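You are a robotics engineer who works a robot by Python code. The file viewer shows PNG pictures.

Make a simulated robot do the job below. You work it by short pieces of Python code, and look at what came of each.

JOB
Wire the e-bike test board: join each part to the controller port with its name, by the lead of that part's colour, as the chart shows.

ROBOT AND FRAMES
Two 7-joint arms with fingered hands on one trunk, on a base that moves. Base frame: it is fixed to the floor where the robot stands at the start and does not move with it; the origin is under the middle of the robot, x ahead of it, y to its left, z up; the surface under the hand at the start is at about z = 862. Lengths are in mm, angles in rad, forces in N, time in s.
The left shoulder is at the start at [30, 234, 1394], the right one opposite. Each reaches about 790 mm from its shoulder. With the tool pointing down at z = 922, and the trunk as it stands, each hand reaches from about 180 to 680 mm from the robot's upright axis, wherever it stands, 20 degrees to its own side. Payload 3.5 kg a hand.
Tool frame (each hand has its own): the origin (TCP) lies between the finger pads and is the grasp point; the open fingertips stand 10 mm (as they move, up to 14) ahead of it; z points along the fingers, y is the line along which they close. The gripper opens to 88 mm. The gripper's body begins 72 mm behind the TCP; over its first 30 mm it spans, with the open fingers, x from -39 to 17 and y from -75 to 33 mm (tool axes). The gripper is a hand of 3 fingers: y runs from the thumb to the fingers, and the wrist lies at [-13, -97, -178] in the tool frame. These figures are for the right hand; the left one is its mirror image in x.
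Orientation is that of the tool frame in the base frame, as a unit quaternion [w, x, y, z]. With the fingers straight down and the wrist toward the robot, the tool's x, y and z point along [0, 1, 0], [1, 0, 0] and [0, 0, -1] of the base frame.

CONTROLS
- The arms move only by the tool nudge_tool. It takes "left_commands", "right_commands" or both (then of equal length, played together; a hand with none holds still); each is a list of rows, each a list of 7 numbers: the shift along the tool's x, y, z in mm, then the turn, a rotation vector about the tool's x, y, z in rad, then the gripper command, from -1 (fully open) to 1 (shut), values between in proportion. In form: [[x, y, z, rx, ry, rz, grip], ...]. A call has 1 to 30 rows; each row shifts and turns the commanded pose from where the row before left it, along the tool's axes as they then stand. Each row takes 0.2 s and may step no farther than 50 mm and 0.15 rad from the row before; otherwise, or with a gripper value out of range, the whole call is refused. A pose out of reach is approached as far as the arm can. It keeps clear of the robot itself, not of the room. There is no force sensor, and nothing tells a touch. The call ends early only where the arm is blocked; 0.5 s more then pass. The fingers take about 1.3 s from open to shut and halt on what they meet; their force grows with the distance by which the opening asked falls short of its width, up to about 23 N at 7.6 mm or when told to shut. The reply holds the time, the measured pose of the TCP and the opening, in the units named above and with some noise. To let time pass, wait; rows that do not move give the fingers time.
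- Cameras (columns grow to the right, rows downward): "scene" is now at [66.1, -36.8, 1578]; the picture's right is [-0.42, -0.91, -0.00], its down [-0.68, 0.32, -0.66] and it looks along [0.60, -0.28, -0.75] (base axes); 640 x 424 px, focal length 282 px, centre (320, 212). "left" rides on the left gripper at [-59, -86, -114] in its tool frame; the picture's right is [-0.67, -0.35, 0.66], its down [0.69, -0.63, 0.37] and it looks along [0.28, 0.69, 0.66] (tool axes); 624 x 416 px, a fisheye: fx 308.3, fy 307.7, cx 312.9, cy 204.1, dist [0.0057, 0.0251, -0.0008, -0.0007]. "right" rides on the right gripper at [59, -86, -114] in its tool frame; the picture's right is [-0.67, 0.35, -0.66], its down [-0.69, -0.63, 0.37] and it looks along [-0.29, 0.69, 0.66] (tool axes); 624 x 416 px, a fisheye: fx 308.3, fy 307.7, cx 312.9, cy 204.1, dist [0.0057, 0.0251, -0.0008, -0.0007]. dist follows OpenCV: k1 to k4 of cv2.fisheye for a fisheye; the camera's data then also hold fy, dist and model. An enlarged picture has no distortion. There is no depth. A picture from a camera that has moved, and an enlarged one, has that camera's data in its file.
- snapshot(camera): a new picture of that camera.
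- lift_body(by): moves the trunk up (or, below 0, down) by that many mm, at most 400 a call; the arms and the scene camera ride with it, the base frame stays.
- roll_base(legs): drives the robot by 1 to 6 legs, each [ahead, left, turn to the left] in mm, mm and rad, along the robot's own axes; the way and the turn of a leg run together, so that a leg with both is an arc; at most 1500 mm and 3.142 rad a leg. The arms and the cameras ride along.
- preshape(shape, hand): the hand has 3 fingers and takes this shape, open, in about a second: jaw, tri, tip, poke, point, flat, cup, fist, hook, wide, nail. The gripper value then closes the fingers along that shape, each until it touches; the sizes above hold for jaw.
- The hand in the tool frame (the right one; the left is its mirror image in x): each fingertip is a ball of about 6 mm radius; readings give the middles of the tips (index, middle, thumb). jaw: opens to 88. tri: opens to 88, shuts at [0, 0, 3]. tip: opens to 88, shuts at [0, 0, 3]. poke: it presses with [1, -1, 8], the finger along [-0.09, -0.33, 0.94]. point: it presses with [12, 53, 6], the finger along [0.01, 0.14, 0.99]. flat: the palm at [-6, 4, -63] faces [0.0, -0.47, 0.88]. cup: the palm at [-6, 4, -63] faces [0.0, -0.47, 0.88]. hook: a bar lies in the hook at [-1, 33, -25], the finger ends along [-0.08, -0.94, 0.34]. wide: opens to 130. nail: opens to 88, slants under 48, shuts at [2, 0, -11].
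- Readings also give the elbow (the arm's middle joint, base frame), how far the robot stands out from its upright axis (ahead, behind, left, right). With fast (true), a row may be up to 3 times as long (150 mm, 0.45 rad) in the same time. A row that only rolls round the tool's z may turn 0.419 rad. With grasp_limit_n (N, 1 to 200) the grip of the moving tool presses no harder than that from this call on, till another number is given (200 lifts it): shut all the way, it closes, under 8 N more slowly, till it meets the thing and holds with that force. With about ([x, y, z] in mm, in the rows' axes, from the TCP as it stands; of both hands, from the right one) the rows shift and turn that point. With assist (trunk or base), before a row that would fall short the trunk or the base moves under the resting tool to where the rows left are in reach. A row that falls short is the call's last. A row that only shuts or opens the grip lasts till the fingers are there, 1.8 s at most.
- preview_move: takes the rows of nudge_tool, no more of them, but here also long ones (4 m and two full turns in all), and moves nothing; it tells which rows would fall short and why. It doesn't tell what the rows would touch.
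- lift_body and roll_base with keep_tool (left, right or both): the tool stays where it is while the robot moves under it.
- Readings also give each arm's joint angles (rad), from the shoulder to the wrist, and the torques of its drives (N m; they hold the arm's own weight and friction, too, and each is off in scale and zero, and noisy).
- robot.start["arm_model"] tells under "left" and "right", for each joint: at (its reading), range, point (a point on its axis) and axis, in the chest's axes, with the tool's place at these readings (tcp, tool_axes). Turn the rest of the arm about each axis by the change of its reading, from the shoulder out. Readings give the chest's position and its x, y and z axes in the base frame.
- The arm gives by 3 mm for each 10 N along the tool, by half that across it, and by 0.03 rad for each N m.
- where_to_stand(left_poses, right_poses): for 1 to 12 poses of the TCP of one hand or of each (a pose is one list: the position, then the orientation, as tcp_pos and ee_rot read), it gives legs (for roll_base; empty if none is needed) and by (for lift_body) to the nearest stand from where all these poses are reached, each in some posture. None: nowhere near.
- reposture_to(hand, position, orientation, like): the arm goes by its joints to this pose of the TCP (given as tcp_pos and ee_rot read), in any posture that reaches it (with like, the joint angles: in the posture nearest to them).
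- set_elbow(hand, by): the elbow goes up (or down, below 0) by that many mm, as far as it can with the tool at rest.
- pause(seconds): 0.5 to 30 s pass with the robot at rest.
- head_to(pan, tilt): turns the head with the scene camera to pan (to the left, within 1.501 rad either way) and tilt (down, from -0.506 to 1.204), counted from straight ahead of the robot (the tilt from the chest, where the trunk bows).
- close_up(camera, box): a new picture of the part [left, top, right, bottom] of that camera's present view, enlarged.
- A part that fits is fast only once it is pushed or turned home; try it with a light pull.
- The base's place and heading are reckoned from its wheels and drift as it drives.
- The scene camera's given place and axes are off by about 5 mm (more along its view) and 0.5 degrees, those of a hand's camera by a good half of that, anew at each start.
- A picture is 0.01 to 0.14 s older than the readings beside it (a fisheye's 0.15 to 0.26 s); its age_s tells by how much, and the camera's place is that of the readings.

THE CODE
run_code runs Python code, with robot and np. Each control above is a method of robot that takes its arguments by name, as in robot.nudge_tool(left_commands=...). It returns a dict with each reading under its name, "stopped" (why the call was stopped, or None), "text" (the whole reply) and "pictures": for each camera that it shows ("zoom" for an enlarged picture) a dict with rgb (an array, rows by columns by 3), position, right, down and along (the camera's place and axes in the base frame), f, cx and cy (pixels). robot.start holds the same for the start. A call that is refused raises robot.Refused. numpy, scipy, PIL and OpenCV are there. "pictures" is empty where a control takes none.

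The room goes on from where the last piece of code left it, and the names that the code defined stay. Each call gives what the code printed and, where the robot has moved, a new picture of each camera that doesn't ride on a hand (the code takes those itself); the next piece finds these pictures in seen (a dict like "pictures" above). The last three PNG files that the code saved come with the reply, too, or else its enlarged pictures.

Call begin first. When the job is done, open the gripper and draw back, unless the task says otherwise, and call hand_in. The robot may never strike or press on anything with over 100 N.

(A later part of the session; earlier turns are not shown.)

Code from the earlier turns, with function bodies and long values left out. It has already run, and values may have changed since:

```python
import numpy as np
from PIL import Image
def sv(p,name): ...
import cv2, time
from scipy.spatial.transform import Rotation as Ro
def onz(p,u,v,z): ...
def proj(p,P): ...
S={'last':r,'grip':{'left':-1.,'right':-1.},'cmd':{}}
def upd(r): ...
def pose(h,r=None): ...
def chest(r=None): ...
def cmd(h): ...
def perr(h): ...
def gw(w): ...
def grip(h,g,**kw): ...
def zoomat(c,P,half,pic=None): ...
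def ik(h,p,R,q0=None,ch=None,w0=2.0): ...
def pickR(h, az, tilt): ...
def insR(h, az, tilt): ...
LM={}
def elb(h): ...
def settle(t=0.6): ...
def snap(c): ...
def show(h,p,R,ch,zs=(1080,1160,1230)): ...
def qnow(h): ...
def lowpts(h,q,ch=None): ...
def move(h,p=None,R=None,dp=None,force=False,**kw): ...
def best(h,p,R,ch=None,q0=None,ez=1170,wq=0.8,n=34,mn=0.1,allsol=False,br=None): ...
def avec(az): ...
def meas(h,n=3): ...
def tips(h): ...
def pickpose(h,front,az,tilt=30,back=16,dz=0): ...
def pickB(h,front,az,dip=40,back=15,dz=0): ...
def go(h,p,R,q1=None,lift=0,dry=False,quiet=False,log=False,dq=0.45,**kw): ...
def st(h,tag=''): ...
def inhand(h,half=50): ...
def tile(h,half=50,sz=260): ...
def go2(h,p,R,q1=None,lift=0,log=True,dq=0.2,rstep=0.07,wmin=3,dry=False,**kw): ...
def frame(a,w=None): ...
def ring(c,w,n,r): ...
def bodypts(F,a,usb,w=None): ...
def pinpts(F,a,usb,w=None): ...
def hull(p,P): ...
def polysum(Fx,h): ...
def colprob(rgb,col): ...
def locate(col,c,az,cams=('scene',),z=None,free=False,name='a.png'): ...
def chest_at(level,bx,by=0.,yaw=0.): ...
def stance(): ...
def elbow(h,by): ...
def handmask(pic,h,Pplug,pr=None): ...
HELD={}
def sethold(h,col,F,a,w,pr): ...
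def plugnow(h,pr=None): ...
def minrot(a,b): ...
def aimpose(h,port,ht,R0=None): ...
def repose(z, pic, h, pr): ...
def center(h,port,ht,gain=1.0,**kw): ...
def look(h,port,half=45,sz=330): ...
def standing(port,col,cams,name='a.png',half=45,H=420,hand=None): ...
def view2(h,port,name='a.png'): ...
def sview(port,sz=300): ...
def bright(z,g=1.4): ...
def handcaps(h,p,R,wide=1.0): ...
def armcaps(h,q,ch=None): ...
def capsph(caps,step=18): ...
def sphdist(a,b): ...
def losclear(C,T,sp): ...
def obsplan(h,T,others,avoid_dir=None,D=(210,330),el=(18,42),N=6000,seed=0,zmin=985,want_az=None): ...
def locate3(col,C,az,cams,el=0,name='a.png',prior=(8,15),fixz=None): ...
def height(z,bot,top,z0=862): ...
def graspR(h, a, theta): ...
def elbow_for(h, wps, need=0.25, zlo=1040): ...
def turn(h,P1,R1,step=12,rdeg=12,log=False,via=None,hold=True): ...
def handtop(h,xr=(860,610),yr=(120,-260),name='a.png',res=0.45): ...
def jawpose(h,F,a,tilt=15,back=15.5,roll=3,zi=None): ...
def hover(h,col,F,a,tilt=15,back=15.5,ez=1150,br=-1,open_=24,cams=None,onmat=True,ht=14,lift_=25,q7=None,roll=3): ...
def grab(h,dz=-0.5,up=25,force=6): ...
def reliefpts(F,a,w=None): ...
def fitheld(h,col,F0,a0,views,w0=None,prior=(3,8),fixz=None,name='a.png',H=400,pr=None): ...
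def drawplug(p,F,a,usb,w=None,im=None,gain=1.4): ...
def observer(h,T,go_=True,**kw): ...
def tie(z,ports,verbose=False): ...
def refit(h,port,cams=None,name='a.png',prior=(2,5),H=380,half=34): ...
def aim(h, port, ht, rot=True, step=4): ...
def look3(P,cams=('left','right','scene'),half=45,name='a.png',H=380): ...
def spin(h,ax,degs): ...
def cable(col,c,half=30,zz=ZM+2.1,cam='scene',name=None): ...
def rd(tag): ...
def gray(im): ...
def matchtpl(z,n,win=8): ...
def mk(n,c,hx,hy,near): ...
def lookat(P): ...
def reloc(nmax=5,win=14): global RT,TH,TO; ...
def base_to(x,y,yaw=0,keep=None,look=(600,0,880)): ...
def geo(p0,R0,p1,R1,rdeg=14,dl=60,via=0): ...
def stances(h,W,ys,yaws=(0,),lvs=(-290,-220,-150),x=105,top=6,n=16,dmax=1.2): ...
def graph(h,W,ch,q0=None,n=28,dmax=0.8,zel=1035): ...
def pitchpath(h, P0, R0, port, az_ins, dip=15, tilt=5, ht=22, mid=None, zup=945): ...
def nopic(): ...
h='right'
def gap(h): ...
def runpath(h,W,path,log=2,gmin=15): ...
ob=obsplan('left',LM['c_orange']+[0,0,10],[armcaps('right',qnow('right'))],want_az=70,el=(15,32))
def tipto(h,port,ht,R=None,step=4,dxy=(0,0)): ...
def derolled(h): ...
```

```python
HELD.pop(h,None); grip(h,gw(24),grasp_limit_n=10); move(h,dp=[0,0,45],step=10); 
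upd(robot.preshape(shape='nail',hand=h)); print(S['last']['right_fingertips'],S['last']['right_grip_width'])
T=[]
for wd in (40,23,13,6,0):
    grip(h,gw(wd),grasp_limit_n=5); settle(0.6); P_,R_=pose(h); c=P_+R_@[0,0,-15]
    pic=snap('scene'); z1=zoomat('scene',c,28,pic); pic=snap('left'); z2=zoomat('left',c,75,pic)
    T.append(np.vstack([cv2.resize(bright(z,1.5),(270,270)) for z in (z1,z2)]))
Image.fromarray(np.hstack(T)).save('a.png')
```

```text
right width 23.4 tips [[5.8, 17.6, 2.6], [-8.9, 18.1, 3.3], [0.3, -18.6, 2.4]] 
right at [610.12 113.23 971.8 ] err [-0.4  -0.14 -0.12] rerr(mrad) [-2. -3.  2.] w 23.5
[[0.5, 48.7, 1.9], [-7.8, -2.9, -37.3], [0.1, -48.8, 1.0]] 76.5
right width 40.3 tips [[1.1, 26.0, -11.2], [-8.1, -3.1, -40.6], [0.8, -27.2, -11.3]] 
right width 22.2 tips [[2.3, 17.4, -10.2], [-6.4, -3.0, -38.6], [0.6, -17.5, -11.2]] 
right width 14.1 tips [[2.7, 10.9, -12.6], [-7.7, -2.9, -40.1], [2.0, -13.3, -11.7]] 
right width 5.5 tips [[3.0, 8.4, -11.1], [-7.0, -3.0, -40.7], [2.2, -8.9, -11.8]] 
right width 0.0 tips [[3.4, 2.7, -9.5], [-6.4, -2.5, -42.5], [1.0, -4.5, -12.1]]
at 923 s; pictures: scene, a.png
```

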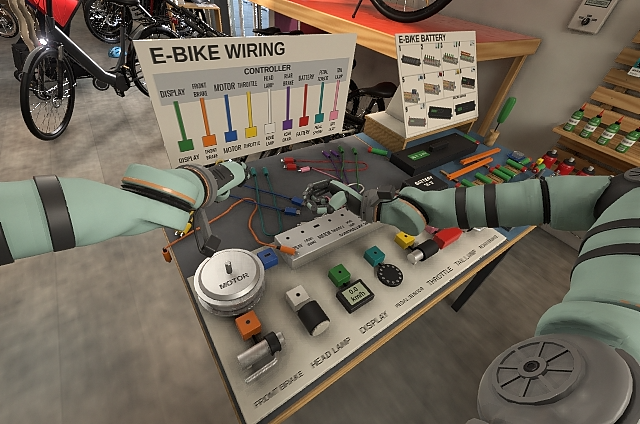

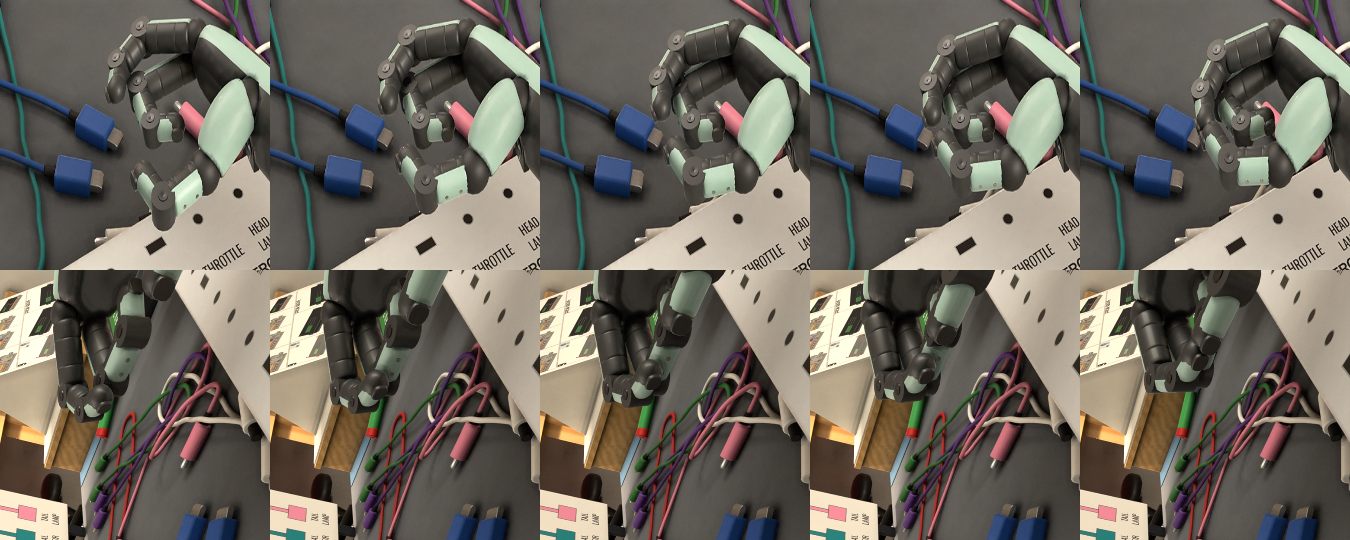

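```python
pic=snap('scene'); C=onz(pic,287,250,904.5); print(C)
z=zoomat('scene',C,30,pic); sv(z,'b.png')
F,a,w=locate3('orange',C,-125,('scene','left'),prior=(8,25),fixz=904.5)
```

```text
[574.89 166.88 904.5 ]
orange front [561.67 159.16 904.39] az -139.3 el 0.3 w [ 0.65 -0.76  0.  ]
at 923 s; pictures: b.png, a.png
```

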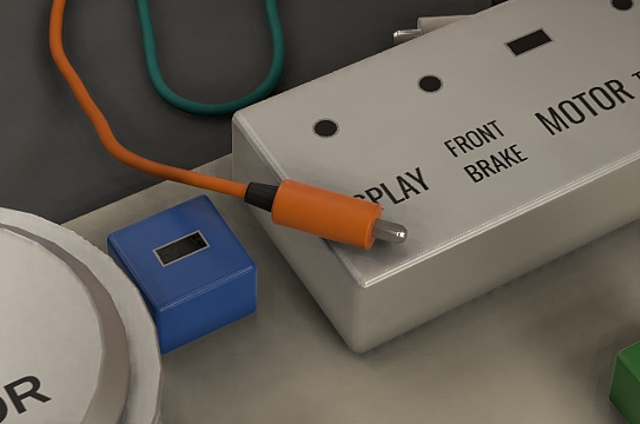

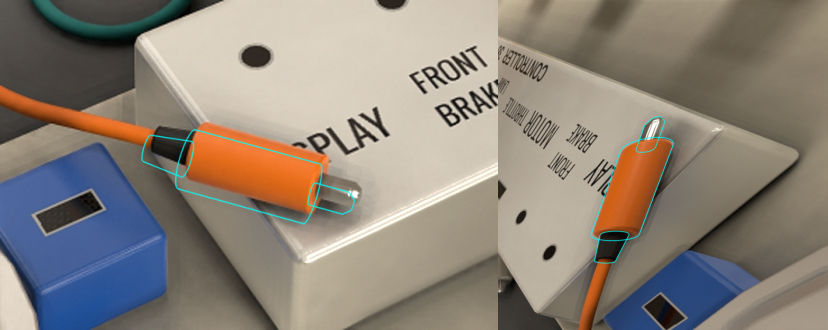

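```python
def locate3(col,C,az,cams,el=0,name='a.png',prior=(8,15),fixz=None,ports=(),H=330):
    a0=avec(az)*np.cos(np.radians(el))+[0,0,np.sin(np.radians(el))]; C=np.array(C,float); views=[]
    for c in cams:
        pic=snap(c); d=np.linalg.norm(C-pic['position']); z=zoomat(c,C,max(36*pic['f']/d,16 if c=='scene' else 30),pic)
        if ports:
            z=tie(z,ports)
            if z['tie'] is not None: print(' tie',c,z['tie'])
        views.append(z)
    hh=[c for c in cams if c!='scene']
    F,a,w=fitheld(hh[0] if hh else 'left',col,C+14*a0,a0,views,prior=prior,name=name,H=H,fixz=fixz)
    print(col,'front',F,'az %.1f el %.1f'%(np.degrees(np.arctan2(a[1],a[0])),np.degrees(np.arcsin(a[2]))), 'w',w); return F,a,w
F,a,w=locate3('orange',F-14*a,-139,('scene','left'),prior=(8,25),ports=('c_green','c_orange'))
grip(h,gw(23),grasp_limit_n=5)
move('left',dp=[-10,70,15],step=20)
az=np.degrees(np.arctan2(a[1],a[0])); R=pickR(h,az,0); C=F-13*a; P=C-R@[2,0,-11.2]
print(P); go(h,P+[0,0,50],R,br=1,lift=20,dry=True)
```

```text
tie scene [-0.49 -1.16  0.15]
 tie left [ 0.77 -1.45  2.1 ]
orange front [562.35 155.67 904.72] az -142.0 el 3.0 w [ 0.62 -0.79  0.  ]
right width 23.5 tips [[2.1, 18.5, -9.9], [-7.3, -2.8, -39.9], [1.1, -17.9, -11.3]] 
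left at [ 676.07  298.16 1009.6 ] err [-0.45  0.47 -0.83] rerr(mrad) [-1.  2. -2.] w 26.6
[571.01 162.42 892.84]
  [ 0.93  1.82 -1.12  2.13 -1.98 -0.04 -1.37] tcp [602. 123. 981.] elb [ 239. -126. 1186.] wr [ 469.   -8. 1060.] cam [ 507.   75. 1092.] z [ 0.2  0.9 -0.5]
  [ 1.2   1.84 -1.26  2.23 -2.1   0.36 -1.39] tcp [596. 131. 982.] elb [ 242. -123. 1198.] wr [ 468.   24. 1098.] cam [ 515.  108. 1112.] z [ 0.2  0.8 -0.6]
  [ 1.45  1.79 -1.39  2.29 -2.21  0.75 -1.4 ] tcp [590. 139. 979.] elb [ 260. -118. 1203.] wr [ 470.   62. 1124.] cam [ 524.  142. 1119.] z [ 0.2  0.6 -0.8]
  [ 1.67  1.67 -1.53  2.31 -2.33  1.15 -1.41] tcp [584. 147. 971.] elb [ 297. -105. 1209.] wr [ 477.  107. 1139.] cam [ 536.  180. 1114.] z [ 0.1  0.5 -0.9]
  [ 1.84  1.47 -1.66  2.29 -2.44  1.54 -1.42] tcp [577. 155. 958.] elb [ 350.  -75. 1221.] wr [ 489.  163. 1141.] cam [ 550.  222. 1095.] z [ 0.1  0.3 -1. ]
  [ 1.95  1.2  -1.8   2.22 -2.55  1.93 -1.43] tcp [571. 163. 943.] elb [ 411.  -17. 1233.] wr [ 502.  231. 1121.] cam [ 565.  267. 1057.] z [-0.  0. -1.]
[[], [], [], [], [], []]
at 925 s; pictures: scene, a.png
```

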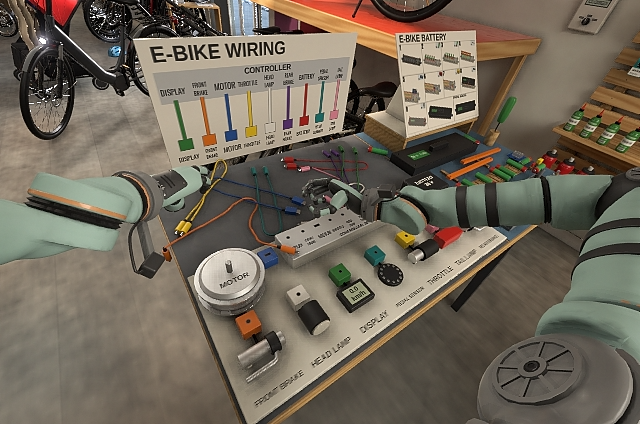

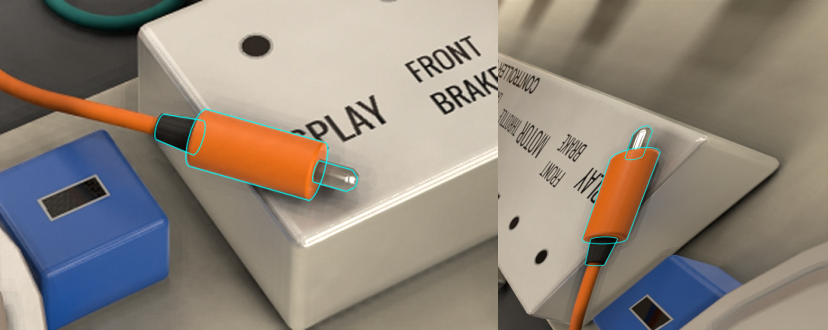

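```python
qg=best(h,P,R,br=1); qh=best(h,P+[0,0,50],R,br=1)
ob=obsplan('left',C+[0,0,10],[armcaps(h,qg),armcaps(h,qh)],want_az=150,el=(12,30),zmin=975)
if ob: go('left',ob[0],ob[1],q1=ob[2])
print(sphdist(capsph(armcaps('left',qnow('left'))),capsph(armcaps(h,qg))))
assert go(h,P+[0,0,50],R,br=1,lift=20)
turn(h,P+[0,0,14],R,hold=False); settle(); print(tips(h),C)
vs=look3(C+[0,0,8],half=45)
```

```text
observer left [679. 239. 981.] view from [0.1  0.94 0.31] dist 224 9
left at [679.03 238.87 980.  ] elbow [ 498.  647. 1142.] q [ 1.78  0.49 -1.81  1.22  0.87  0.65  0.49]
56.74144841513436
right at [572.43 163.54 943.1 ] elbow [ 408.  -18. 1239.] q [ 1.98  1.2  -1.82  2.23 -2.54  1.92 -1.41]
right at [571.77 161.27 907.8 ] w 23.6 q [ 1.89  1.15 -1.85  2.21 -2.61  1.89 -1.34] elbow [ 423.  -13. 1221.]
[[584.8  147.77 917.7 ]
 [564.27 158.75 947.7 ]
 [561.58 175.82 919.1 ]] [572.58 163.66 904.04]
at 937 s; pictures: scene, a.png
```

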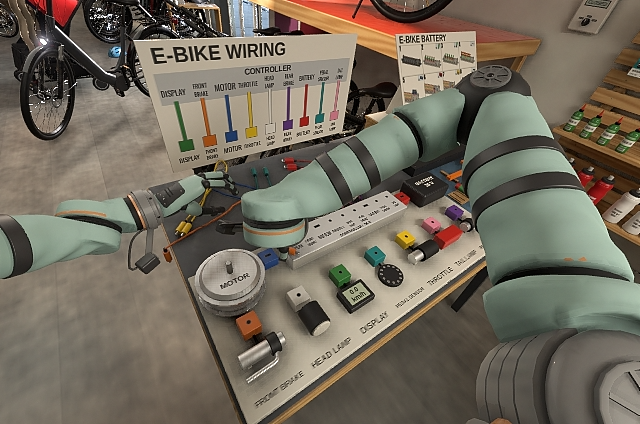

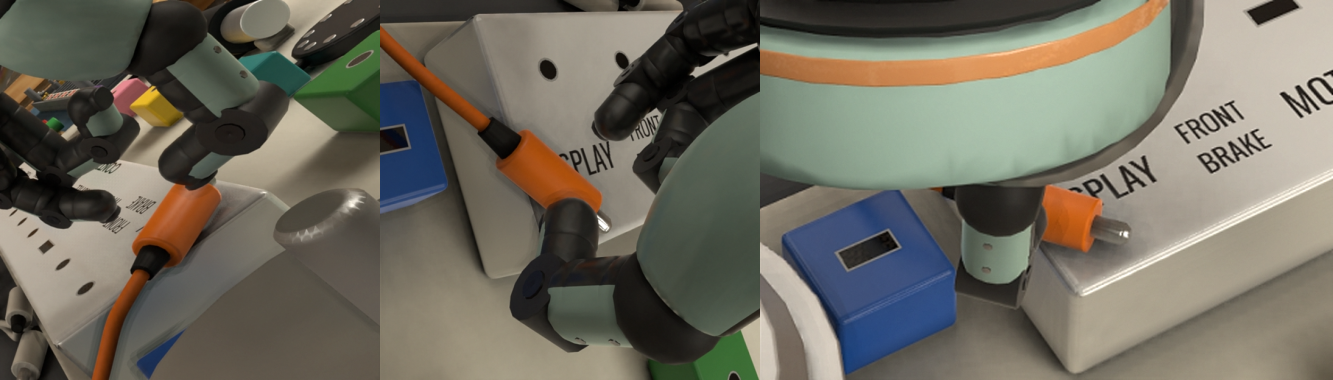

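```python
def pair(h,c=None,half=28,cams=('left','right'),sz=300,g=1.5):
    P_,R_=pose(h); c=P_+R_@[0,0,-12] if c is None else c; out=[]
    for cm in cams:
        pic=snap(cm); d=np.linalg.norm(c-pic['position']); z=zoomat(cm,c,max(half*pic['f']/d,12),pic); im=bright(z,g); H_,W_=im.shape[:2]; s=min(H_,W_)
        out.append(cv2.resize(im[(H_-s)//2:(H_+s)//2,(W_-s)//2:(W_+s)//2],(sz,sz),interpolation=cv2.INTER_AREA))
    return np.vstack(out)
move(h,dp=[-0.5,1.5,-17],step=4); settle(); print(tips(h)); T=[pair(h)]
grip(h,1.0,grasp_limit_n=5); settle(0.6); T.append(pair(h)); print(S['last']['right_fingertips'])
move(h,dp=[0,0,24],step=8,quiet=True); settle(); T.append(pair(h)); print(S['last']['right_fingertips'],S['last']['right_grip_width'])
settle(5); T.append(pair(h)); print(S['last']['right_fingertips'],S['last']['right_grip_width'])
Image.fromarray(np.hstack(T)).save('a.png')
```

```text
right at [570.46 164.84 891.7 ] err [-0.04  0.91  1.86] rerr(mrad) [-2. -1.  1.] w 23.9
[[582.58 151.53 903.14]
 [562.82 162.67 931.5 ]
 [560.16 179.69 902.86]]
right width 10.2 tips [[3.3, 8.8, -10.9], [-6.6, -3.3, -45.2], [1.9, -12.6, -12.0]] 
[[3.3, 8.8, -10.9], [-7.0, -3.2, -47.7], [1.9, -12.6, -12.0]]
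[[3.3, 8.8, -10.9], [-7.3, -2.4, -48.5], [1.9, -12.6, -12.0]] 9.4
[[1.9, 8.4, -10.1], [-7.3, -2.4, -48.5], [1.9, -12.6, -12.0]] 7.8
at 948 s; pictures: scene, a.png
```

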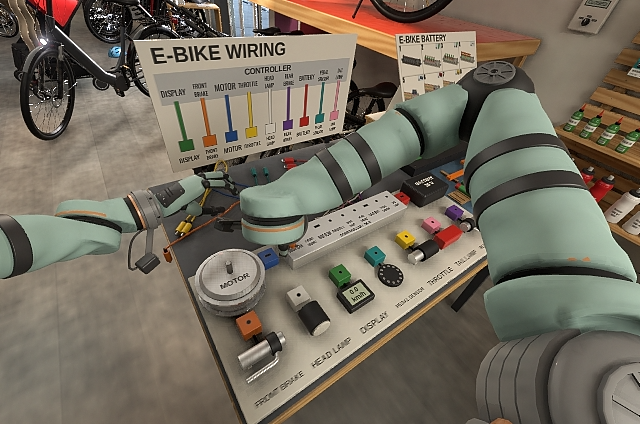

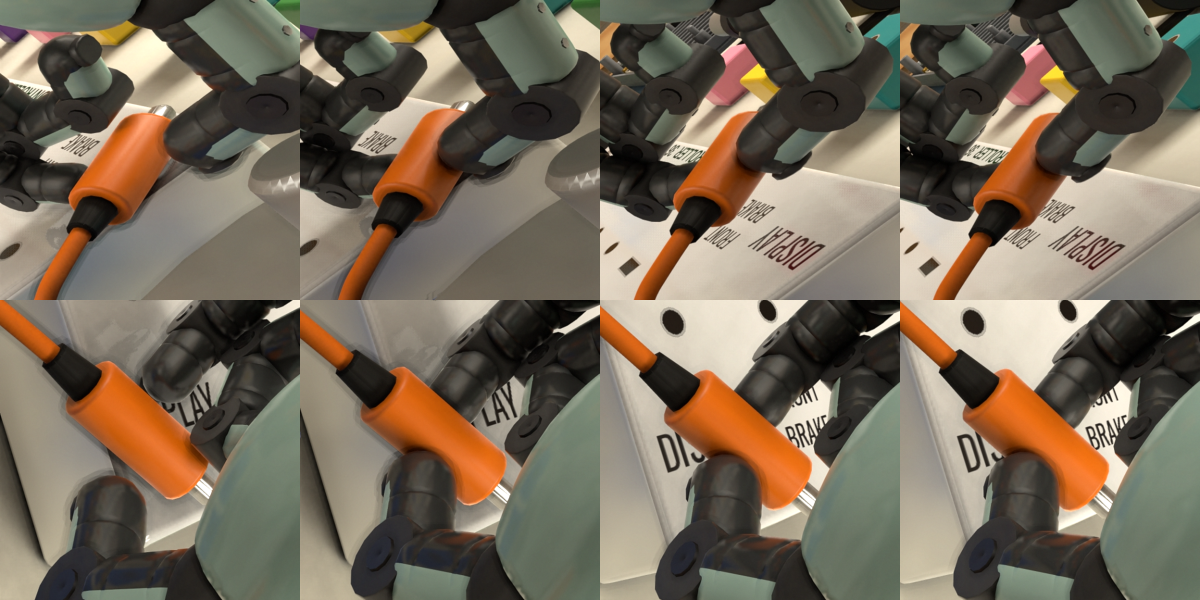

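```python
HELD[h]=dict(col='orange',F=np.array([-11.,-1.5,-12.5]),a=np.array([-1.,0,0]),w=np.array([0,1.,0]))
T=[]
for i in range(4):
    settle(8); T.append(pair(h)); print(S['last']['time_s'],S['last']['right_fingertips'],S['last']['right_grip_width'])
Image.fromarray(np.hstack(T)).save('a.png')
```

```text
956.1 [[3.3, 9.1, -10.3], [-7.3, -2.4, -48.5], [1.8, -12.0, -10.9]] 8.5
964.1 [[3.3, 9.1, -10.3], [-7.3, -2.4, -48.5], [1.3, -11.8, -11.3]] 8.5
972.1 [[3.3, 9.1, -10.3], [-7.3, -2.4, -48.5], [2.3, -13.2, -12.9]] 8.4
980.1 [[3.3, 9.1, -10.3], [-7.3, -2.4, -48.5], [1.7, -13.4, -11.8]] 8.2
at 980 s; pictures: scene, a.png
```

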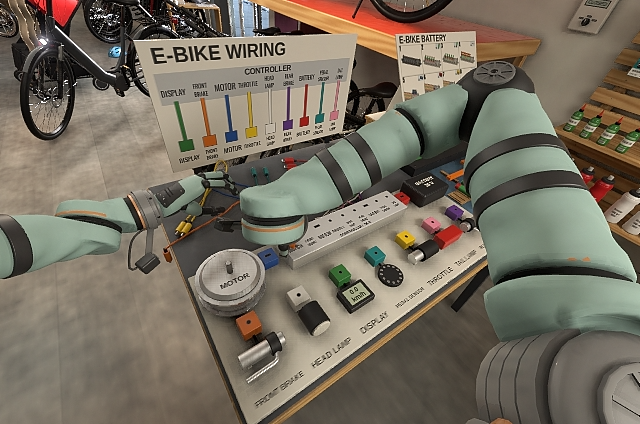

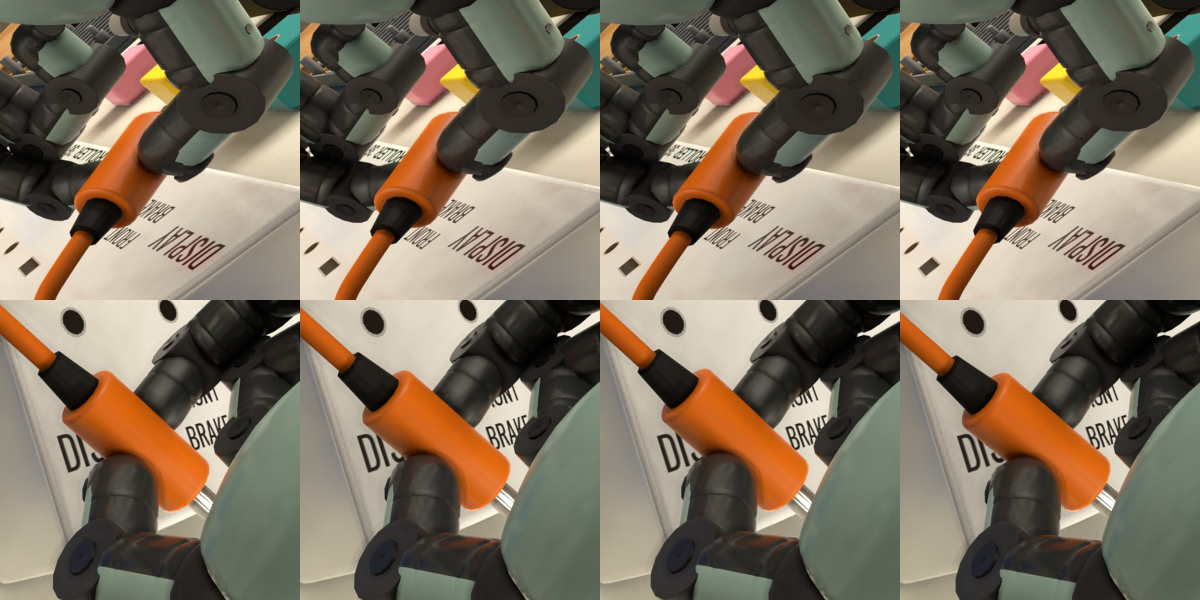

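```python
T=[]
grip(h,1.0,grasp_limit_n=12); settle(1); T.append(pair(h)); print(S['last']['time_s'],S['last']['right_fingertips'],S['last']['right_grip_width'])
for i in range(3):
    settle(4); T.append(pair(h)); print(S['last']['time_s'],S['last']['right_fingertips'],S['last']['right_grip_width'])
Image.fromarray(np.hstack(T)).save('a.png')
```

```text
right width 7.5 tips [[3.2, 7.7, -11.0], [-7.3, -2.4, -48.5], [2.6, -12.3, -11.6]] 
981.8 [[3.2, 7.7, -11.0], [-7.1, -1.8, -49.0], [1.5, -11.9, -11.0]] 7.3
985.8 [[3.2, 7.7, -11.0], [-7.1, -1.8, -49.0], [1.5, -11.9, -11.0]] 7.0
989.8 [[3.8, 7.9, -9.9], [-7.1, -1.8, -49.0], [2.0, -10.9, -11.6]] 6.9
993.8 [[3.8, 7.9, -9.9], [-7.1, -1.8, -49.0], [2.9, -11.5, -12.3]] 6.9
at 994 s; pictures: scene, a.png
```

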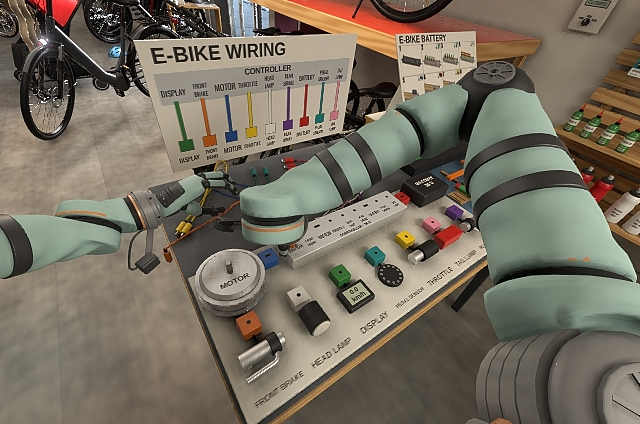

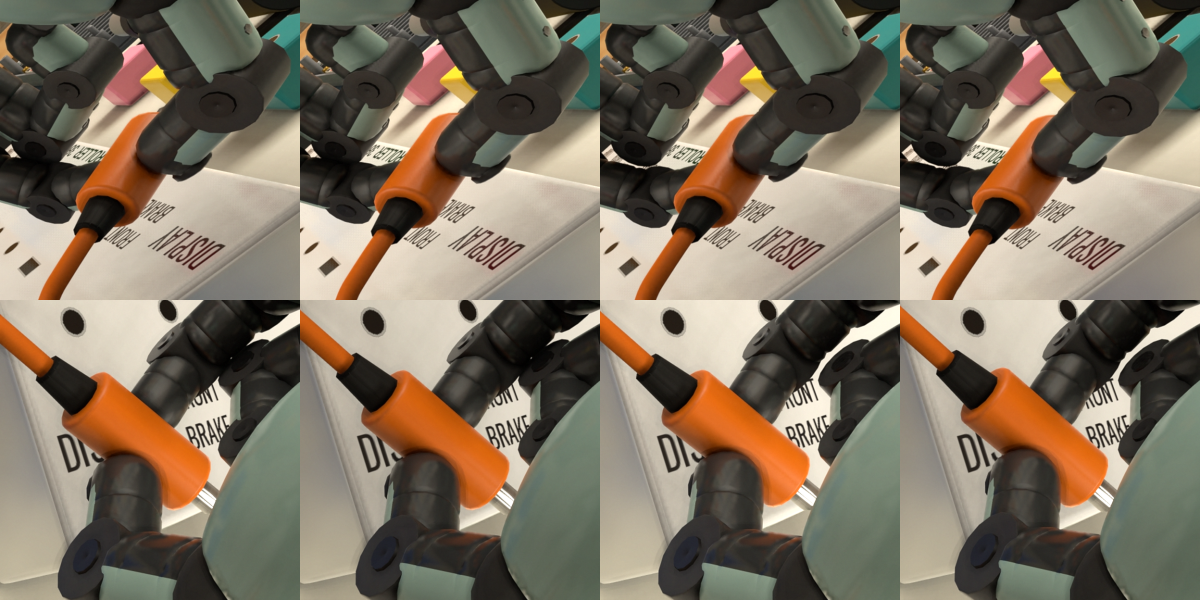

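```python
PIN={'right':np.array([2.,-1.0,-11.2]),'left':np.array([-2.,-1.0,-11.2])}
def handmask(pic,h,Pplug,pr=None):
    p,R=pr or pose(h); t=np.array(S['last'][h+'_fingertips']); H,W=pic['rgb'].shape[:2]; m=np.zeros((H,W),np.uint8); sx=1 if h=='right' else -1
    ti,tt=t[0],t[2]
    if S['last'][h+'_shape']=='nail':
        chains=[([tt,tt+[0,-22,-12],np.array([0,-28,-52.]),np.array([0,-30,-75.])],[6.5,9,9.5,17]),([ti,ti+[0,16,-8],np.array([3*sx,40,-36.]),np.array([3*sx,30,-70.])],[6.5,8,8.5,10])]
    else:
        chains=[([tt,tt+[0,-9,-16],np.array([0,-24,-42.]),np.array([0,-30,-70.])],[6.8,9,9.5,17]),([ti,ti+[0,8,-11],np.array([2*sx,25,-29.]),np.array([2*sx,24,-65.])],[6.8,8,8.5,10])]
    dp=np.linalg.norm(Pplug-pic['position'])
    for pts,rs in chains:
        for a,b,ra,rb in zip(pts,pts[1:],rs,rs[1:]):
            for s in np.linspace(0,1,8):
                P=p+R@(a+(b-a)*s); d=np.linalg.norm(P-pic['position']); zc=(P-pic['position'])@pic['along']
                if d<dp+2 and zc>20:
                    u,v=proj(pic,P)[0]
                    if abs(u)<5000 and abs(v)<5000: cv2.circle(m,(int(u),int(v)),int((ra+(rb-ra)*s)*pic['f']/zc),1,-1)
    return m>0
def pinch(h):
    t=tips(h); return (t[0]+t[2])/2
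def nailP(h,C,R): return np.array(C,float)-R@PIN[h]
R=cmd(h)[1]; C=np.array([590,135,903.3])
turn(h,nailP(h,C+[0,0,20],R),R); move(h,nailP(h,C,R),step=4); settle(); T=[pair(h)]
grip(h,gw(23),grasp_limit_n=5); settle(); T.append(pair(h))
move(h,dp=[0,0,12],step=5,quiet=True)
F,a,w=locate3('orange',C+[0,0,1],-142,('right','left'),prior=(5,15),ports=('c_green','c_orange','c_blue'),name='b.png')
Image.fromarray(np.hstack(T)).save('a.png')
az=np.degrees(np.arctan2(a[1],a[0])); R=pickR(h,az,40); show(h,nailP(h,F-15*a,R),R,chest())
```

```text
right at [587.98 133.87 912.5 ] w 6.2 q [ 1.89  1.23 -1.86  2.16 -2.59  1.82 -1.42] elbow [ 402.  -33. 1223.]
right at [589.13 133.34 892.8 ] err [0.09 0.35 0.7 ] rerr(mrad) [-2.  3. -3.] w 6.3
right width 23.6 tips [[1.7, 17.4, -11.8], [-6.7, -3.4, -39.8], [1.3, -18.1, -12.6]] 
 tie left [-0.61 -0.51  1.52]
orange front [582.41 130.88 906.35] az -118.4 el 0.0 w [ 0.88 -0.48 -0.  ]
at 1000 s; pictures: scene, b.png, a.png
```

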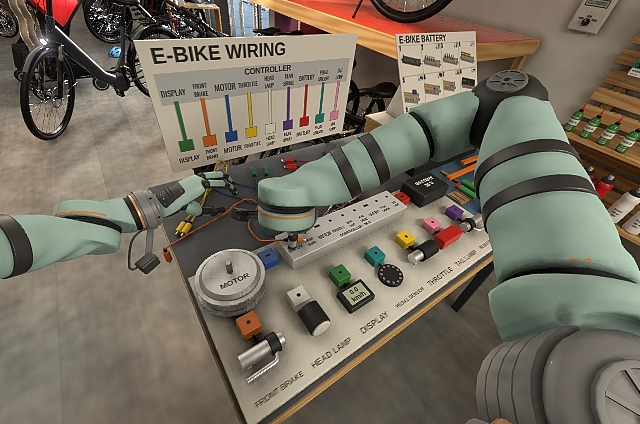

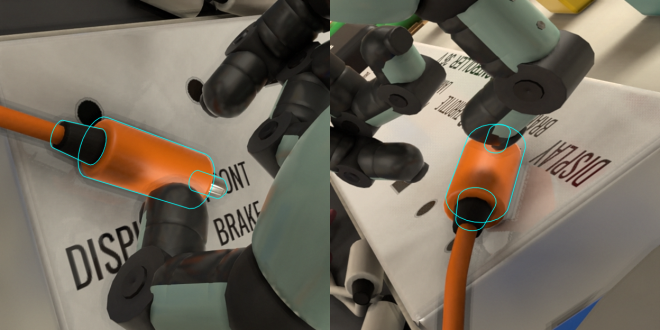

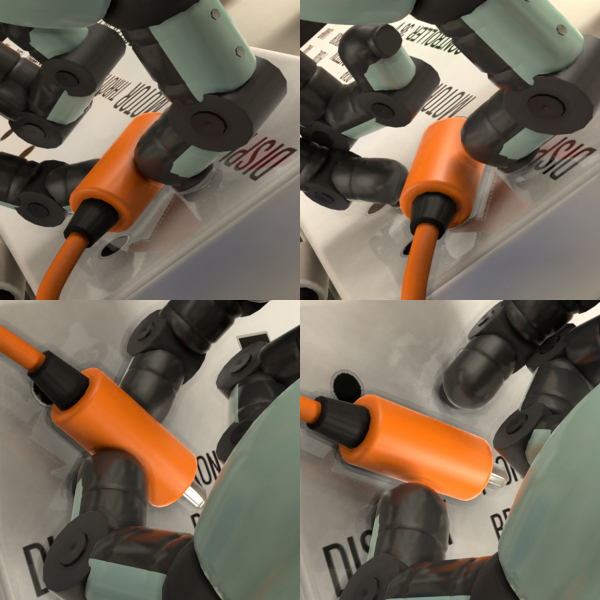

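```python
def npick(h,col,F,a,tilt=0,back=15,zs=851,force=5,up=24,dz=-1.0,zt=5.0,log=True,cams=('left','right')):
    az=np.degrees(np.arctan2(a[1],a[0])); R=pickR(h,az,tilt); C=F-back*a; C[2]=zs+zt
    assert turn(h,nailP(h,C+[0,0,13],R),R,hold=False); e=perr(h)[0]
    move(h,nailP(h,C+[0,0,dz],R)-e*[1,1,0.5],step=4,quiet=True); settle(0.5); print('pinch',pinch(h),'want',C); T=[pair(h,cams=cams,sz=240)] if log else []
    grip(h,1.0,grasp_limit_n=force); settle(0.5)
    t=np.array(S['last'][h+'_fingertips']); pc=(t[0]+t[2])/2; at=R.T@a
    HELD[h]=dict(col=col,F=pc+back*at+R.T@[0,0,1.2],a=at,w=np.array([0,1.,0]))
    if log: T.append(pair(h,cams=cams,sz=240))
    move(h,dp=[0,0,up],step=8,quiet=True); settle(0.5); print('gap',gapn(h))
    if log: T.append(pair(h,cams=cams,sz=240))
    return T
def gapn(h):
    t=np.array(S['last'][h+'_fingertips']); return t[0,1]-t[2,1]
F[2]=904.5
T=npick(h,'orange',F,a,tilt=15,zs=897.9)
R=pickR(h,-108,15); C=np.array([592,75,903.2])
turn(h,nailP(h,C+[0,0,20],R),R); move(h,nailP(h,C,R),step=4); settle(); T.append(pair(h,sz=240))
print(lowpts(h,ik(h,nailP(h,C,pickR(h,-108,45)),pickR(h,-108,45))[0]))
Image.fromarray(np.hstack(T)).save('a.png')
```

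```text
right at [588.83 139.4  905.9 ] w 23.0 q [ 1.96  1.15 -1.97  2.15 -2.6   1.74 -1.78] elbow [ 418.   -9. 1233.]
pinch [589.53 144.72 903.95] want [589.55 144.08 902.9 ]
right width 10.6 tips [[2.7, 9.5, -11.7], [-6.3, -3.3, -45.0], [1.3, -13.7, -12.5]] 
gap 22.799999999999997
  elbow 23 [ 413.    2. 1258.] 0.25
  elbow 8 [ 389.  -23. 1261.] 0.26
right at [591.09  70.37 913.9 ] w 8.2 q [ 2.13  1.37 -2.25  2.19 -2.61  1.36 -1.87] elbow [ 360.  -52. 1256.]
right at [592.31  69.97 893.4 ] err [ 0.85 -0.13  0.5 ] rerr(mrad) [ 2. -5.  0.] w 8.2
{'tcp': array([590.07,  65.88, 896.71]), 'elbow': array([ 446.3 ,   52.34, 1257.45]), 'wrist': array([ 534.06,  206.75, 1031.52]), 'cam': array([546.08, 208.79, 935.6 ])}
at 1014 s; pictures: scene, a.png
```

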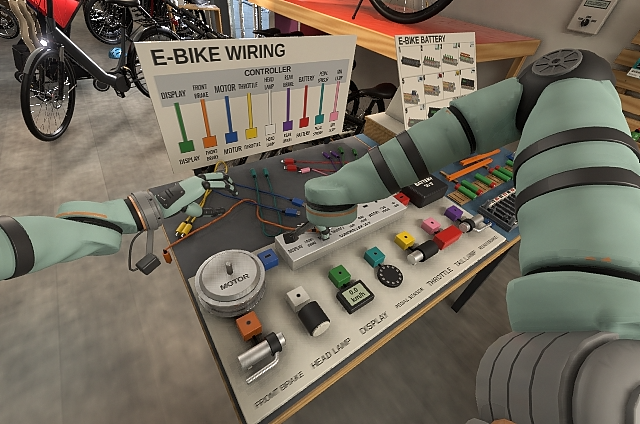

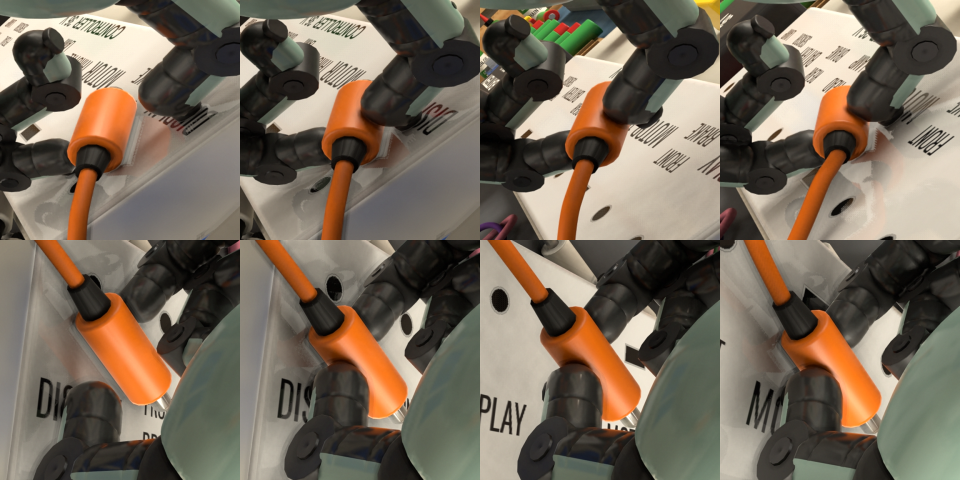

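```python
T=[]
for t_ in (24,32,40):
    R=pickR(h,-108,t_); move(h,nailP(h,C+[0,0,0.3],R),R,step=4,rstep=0.05,quiet=True,force=True); settle(0.5); T.append(pair(h,sz=240)); print(gapn(h),pinch(h))
move(h,dp=[0,0,20],step=5,quiet=True); settle(0.5); T.append(pair(h,sz=240))
Image.fromarray(np.hstack(T)).save('b.png')
HELD[h]['a']=R.T@avec(-108); HELD[h]['F']=PIN[h]+18*HELD[h]['a']
refit(h,'c_blue',cams=('left','right'),prior=(4,12))
```

```text
21.9 [589.97  75.19 904.37]
21.9 [590.5   74.8  903.59]
22.1 [589.96  75.07 903.14]
held [-11.5  -1.7  -0.2] [-0.83 -0.    0.56] | a [-0.31 -0.94  0.1 ] tip-port [-23.7 -26.5  27.2]  ties [[-0.5, -0.4, 1.3], [-1.3, -1.4, 1.6]]
at 1024 s; pictures: scene, b.png, a.png
```

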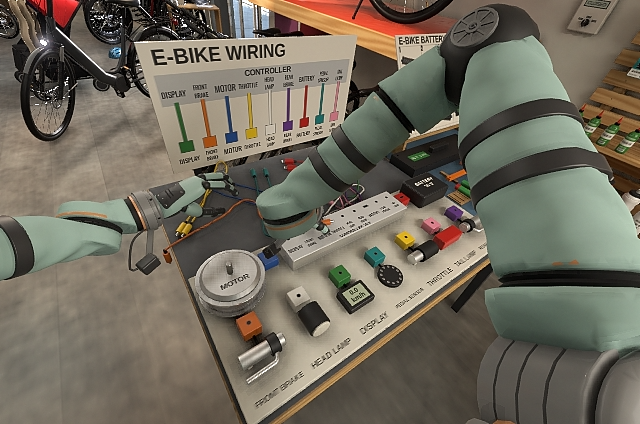

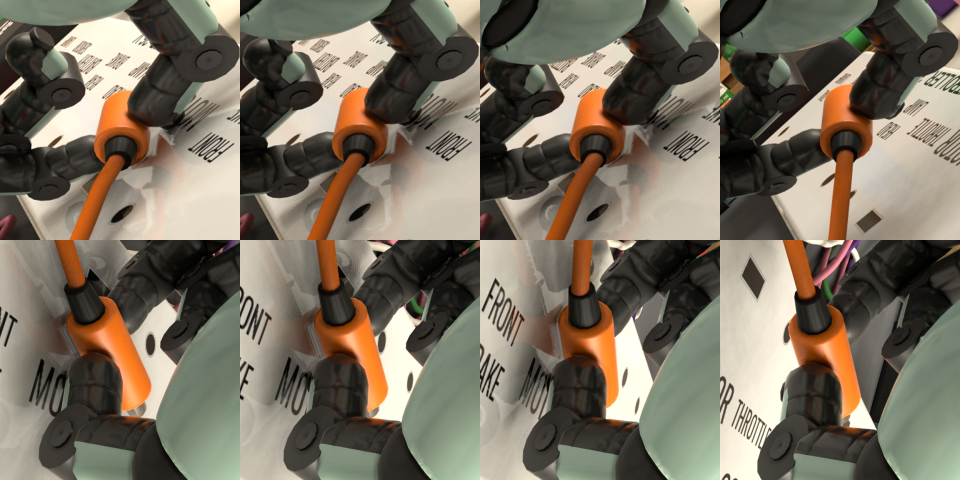

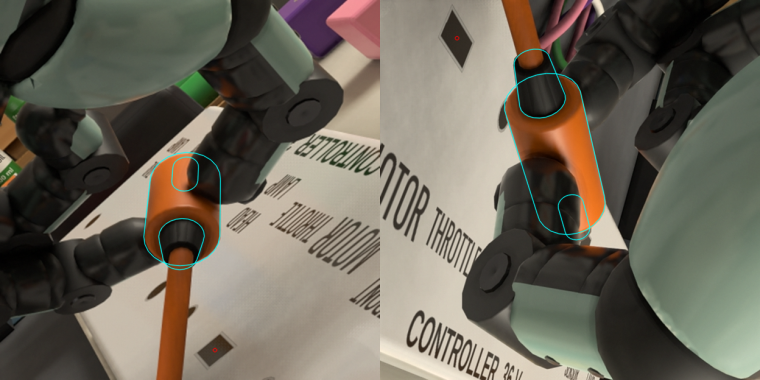

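```python
def gap(h):
    t=np.array(S['last'][h+'_fingertips']); return (t[0,1]-t[2,1]) if S['last'][h+'_shape'] in('nail','tip') else (t[0,1]+t[1,1])/2-t[2,1]
def geoP(h,C0,R0,C1,R1,rdeg=14,dl=60,via=0):
    return [(nailP(h,c,R),R) for c,R in geo(C0,R0,C1,R1,rdeg,dl,via)]
def upR(h,az_ins,at=None):
    at=HELD[h]['a'] if at is None else at; dip=np.degrees(np.arcsin(at[2])); R=insR(h,az_ins,dip)
    return minrot(R@at,np.array([0,0,-1.]))@R
def pinchcmd(h): p,R=cmd(h); return p+R@PIN[h]
R1=upR(h,72); C1=LM['c_orange']+[0,0,17+9+18]
W=geoP(h,pinchcmd(h),cmd(h)[1],C1,R1,rdeg=12,via=10); path,c=graph(h,W,chest(),q0=qnow(h)); print(c,len(W))
for q in path: L_=lowpts(h,q); print(q.round(2),L_['elbow'].round(),L_['wrist'].round(),L_['cam'].round())
runpath(h,W,path); shutil_=Image.open('a.png').copy(); shutil_.save('b.png')
refit(h,'c_orange',cams=('left','right','scene'),prior=(3,10))
```

```text
4.41458579308261 8
[ 2.16  1.19 -2.28  2.13 -2.6   1.57 -1.98] [ 399.  -11. 1268.] [ 523.  171. 1084.] [544. 200. 994.]
[ 2.18  1.33 -2.28  2.17 -2.55  1.37 -1.87] [ 371.  -39. 1268.] [ 514.  144. 1099.] [ 541.  189. 1018.]
[ 1.99  1.51 -2.03  2.2  -2.55  1.27 -1.88] [ 337.  -78. 1237.] [ 505.  115. 1107.] [ 536.  176. 1038.]
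[ 1.66  1.64 -1.67  2.22 -2.51  1.12 -1.85] [ 306. -104. 1206.] [ 496.   87. 1106.] [ 531.  159. 1052.]
[ 1.28  1.7  -1.3   2.21 -2.43  0.9  -1.77] [ 280. -117. 1185.] [ 488.   59. 1096.] [ 526.  141. 1060.]
[ 0.98  1.73 -1.06  2.19 -2.38  0.63 -1.62] [ 262. -124. 1174.] [ 481.   35. 1078.] [ 520.  122. 1062.]
[ 0.67  1.71 -0.81  2.14 -2.4   0.38 -1.43] [ 249. -130. 1157.] [ 475.   15. 1053.] [ 514.  104. 1057.]
[ 0.39  1.62 -0.57  2.09 -2.46  0.18 -1.26] [ 237. -134. 1123.] [ 470.    1. 1023.] [ 509.   86. 1047.]
0 gap 21.8 dq 0.01 | 1 gap 22.2 dq 0.02 | 2 gap 22.2 dq 0.04 | 3 gap 21.2 dq 0.05 | 4 gap 22.4 dq 0.05 | 5 gap 21.8 dq 0.02 | 6 gap 21.3 dq 0.03 | 7 gap 21.3 dq 0.06 | held [-14.5  -2.2  -9.4] [-0.99 -0.06 -0.09] | a [-0.25 -0.59 -0.77] tip-port [ -5.8 -12.7  23.8]  ties [[-0.5, -0.5, 1.5], [0.6, -0.7, 0.1], [-0.5, -1.0, 0.2]]
at 1036 s; pictures: scene, b.png, a.png
```

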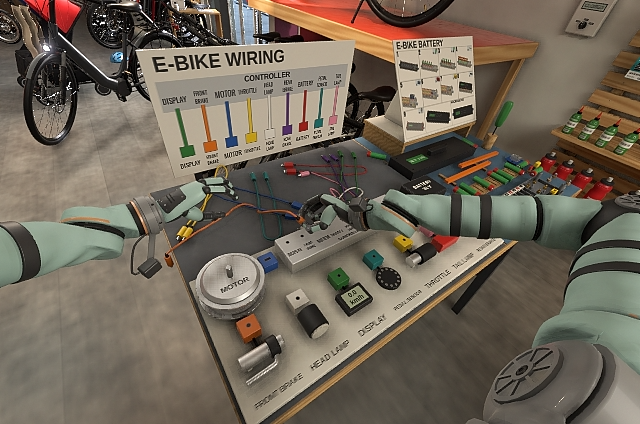

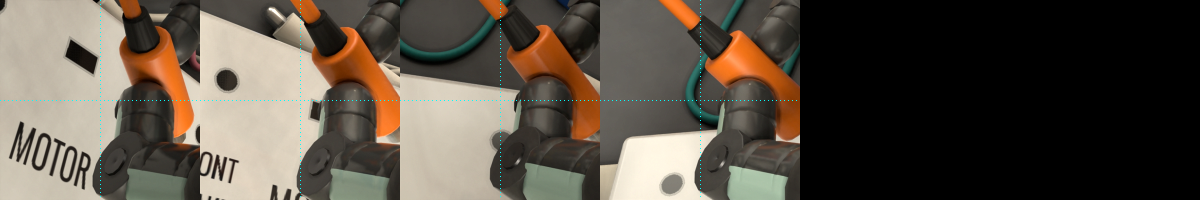

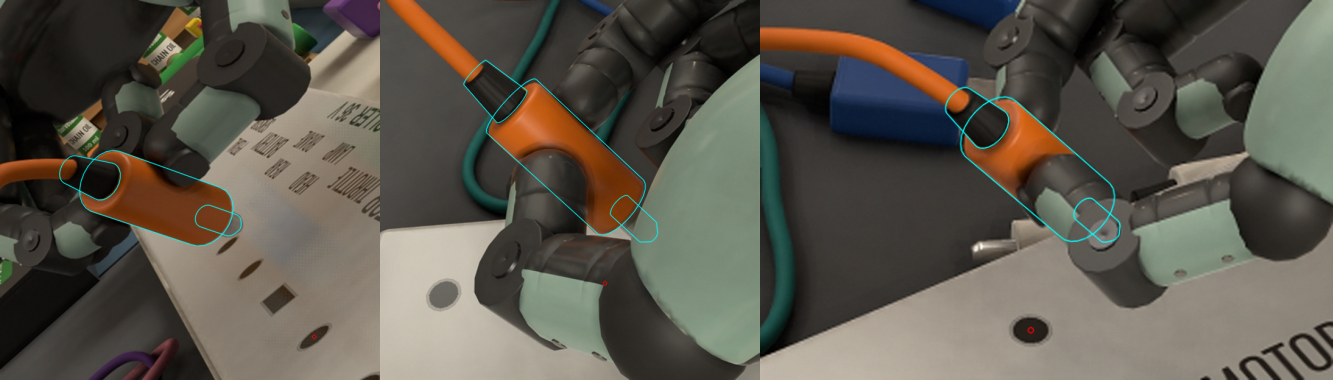

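```python
def ballto(h,port,ht,step=4,dxy=(0,0)):
    F,a,w=S['fit']; d=LM[port]+[dxy[0],dxy[1],ht]-(F+6.6*a); ok=move(h,dp=d,step=step,quiet=True,force=True); S['fit']=(F+d,a,w); return ok
def ball(port):
    F,a,w=S['fit']; b=F+6.6*a-LM[port]; print('ball',b.round(1),'lean %.1f'%np.degrees(np.arccos(-a[2])),'gap %.1f'%gap(h)); return b
grip(h,1.0,grasp_limit_n=12)
ballto(h,'c_orange',7); refit(h,'c_orange',prior=(3,10)); ball('c_orange')
```

```text
right width 7.3 tips [[3.6, 7.7, -10.2], [-6.5, -3.0, -45.5], [1.7, -11.8, -11.2]] 
held [-14.1  -3.7 -10.2] [-0.99 -0.05 -0.11] | a [-0.24 -0.6  -0.76] tip-port [-1.3 -2.7  4.8]  ties [[-0.6, -0.6, 1.5], None, [-0.5, -1.1, 0.1]]
ball [-0.7 -1.3  6.7] lean 40.6 gap 19.5
at 1038 s; pictures: scene, a.png
```

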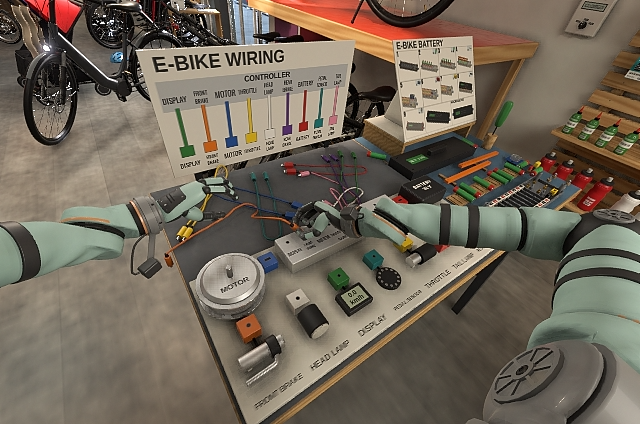

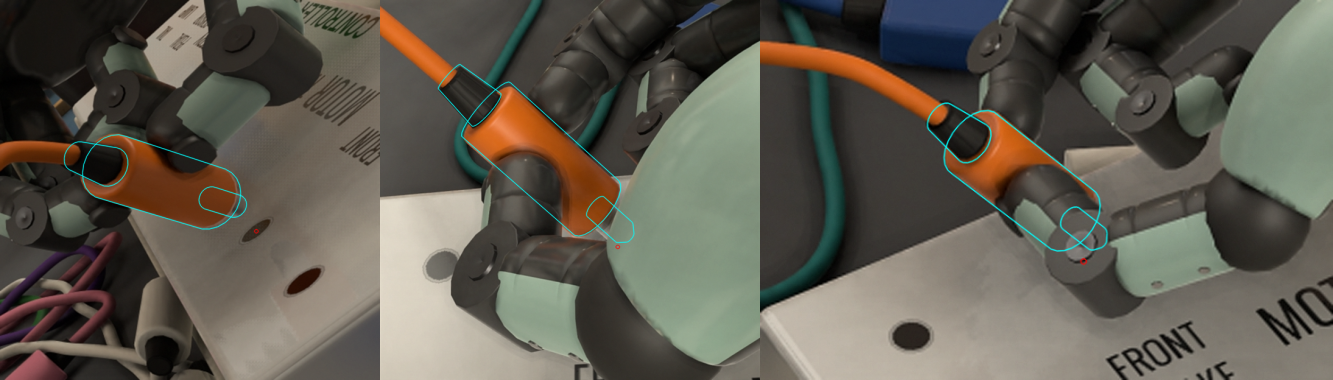

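```python
def ptile(port,cams=('left','right'),half=24,sz=260,dz=10): return pair('right',c=LM[port]+[0,0,dz],half=half,cams=cams,sz=sz,g=1.3)
ballto(h,'c_orange',4.5); ballto(h,'c_orange',-0.5,step=2); refit(h,'c_orange',prior=(2,8),name='b.png'); b=ball('c_orange')
T=[ptile('c_orange')]
F,a,w=S['fit']; L=np.linalg.norm(HELD[h]['F']+6.6*HELD[h]['a']-PIN[h]); print(L)
a1=a.copy()
for s in (0.33,0.66,1.0):
    rv=Ro.from_matrix(minrot(a,np.array([0,0,-1.]))).as_rotvec(); a2=Ro.from_rotvec(rv*s).apply(a)
    move(h,dp=-L*(a2-a1)+[0,0,-0.7],step=2,quiet=True,force=True); a1=a2; settle(0.5); T.append(ptile('c_orange')); print(gap(h),perr(h)[0])
Image.fromarray(np.hstack(T)).save('a.png')
```

```text
held [-12.9  -2.8 -10.8] [-0.99 -0.05 -0.12] | a [-0.24 -0.61 -0.75] tip-port [-0.3 -0.3 -0.9]  ties [[-0.6, -0.6, 1.6], None, [-0.5, -1.2, 0.2]]
ball [0.3 1.2 0.9] lean 41.2 gap 19.6
21.571889728454693
19.6 [ 0.59 -0.56  0.41]
20.1 [-0.28  1.19  0.8 ]
20.299999999999997 [0.28 0.21 0.56]
at 1045 s; pictures: scene, b.png, a.png
```

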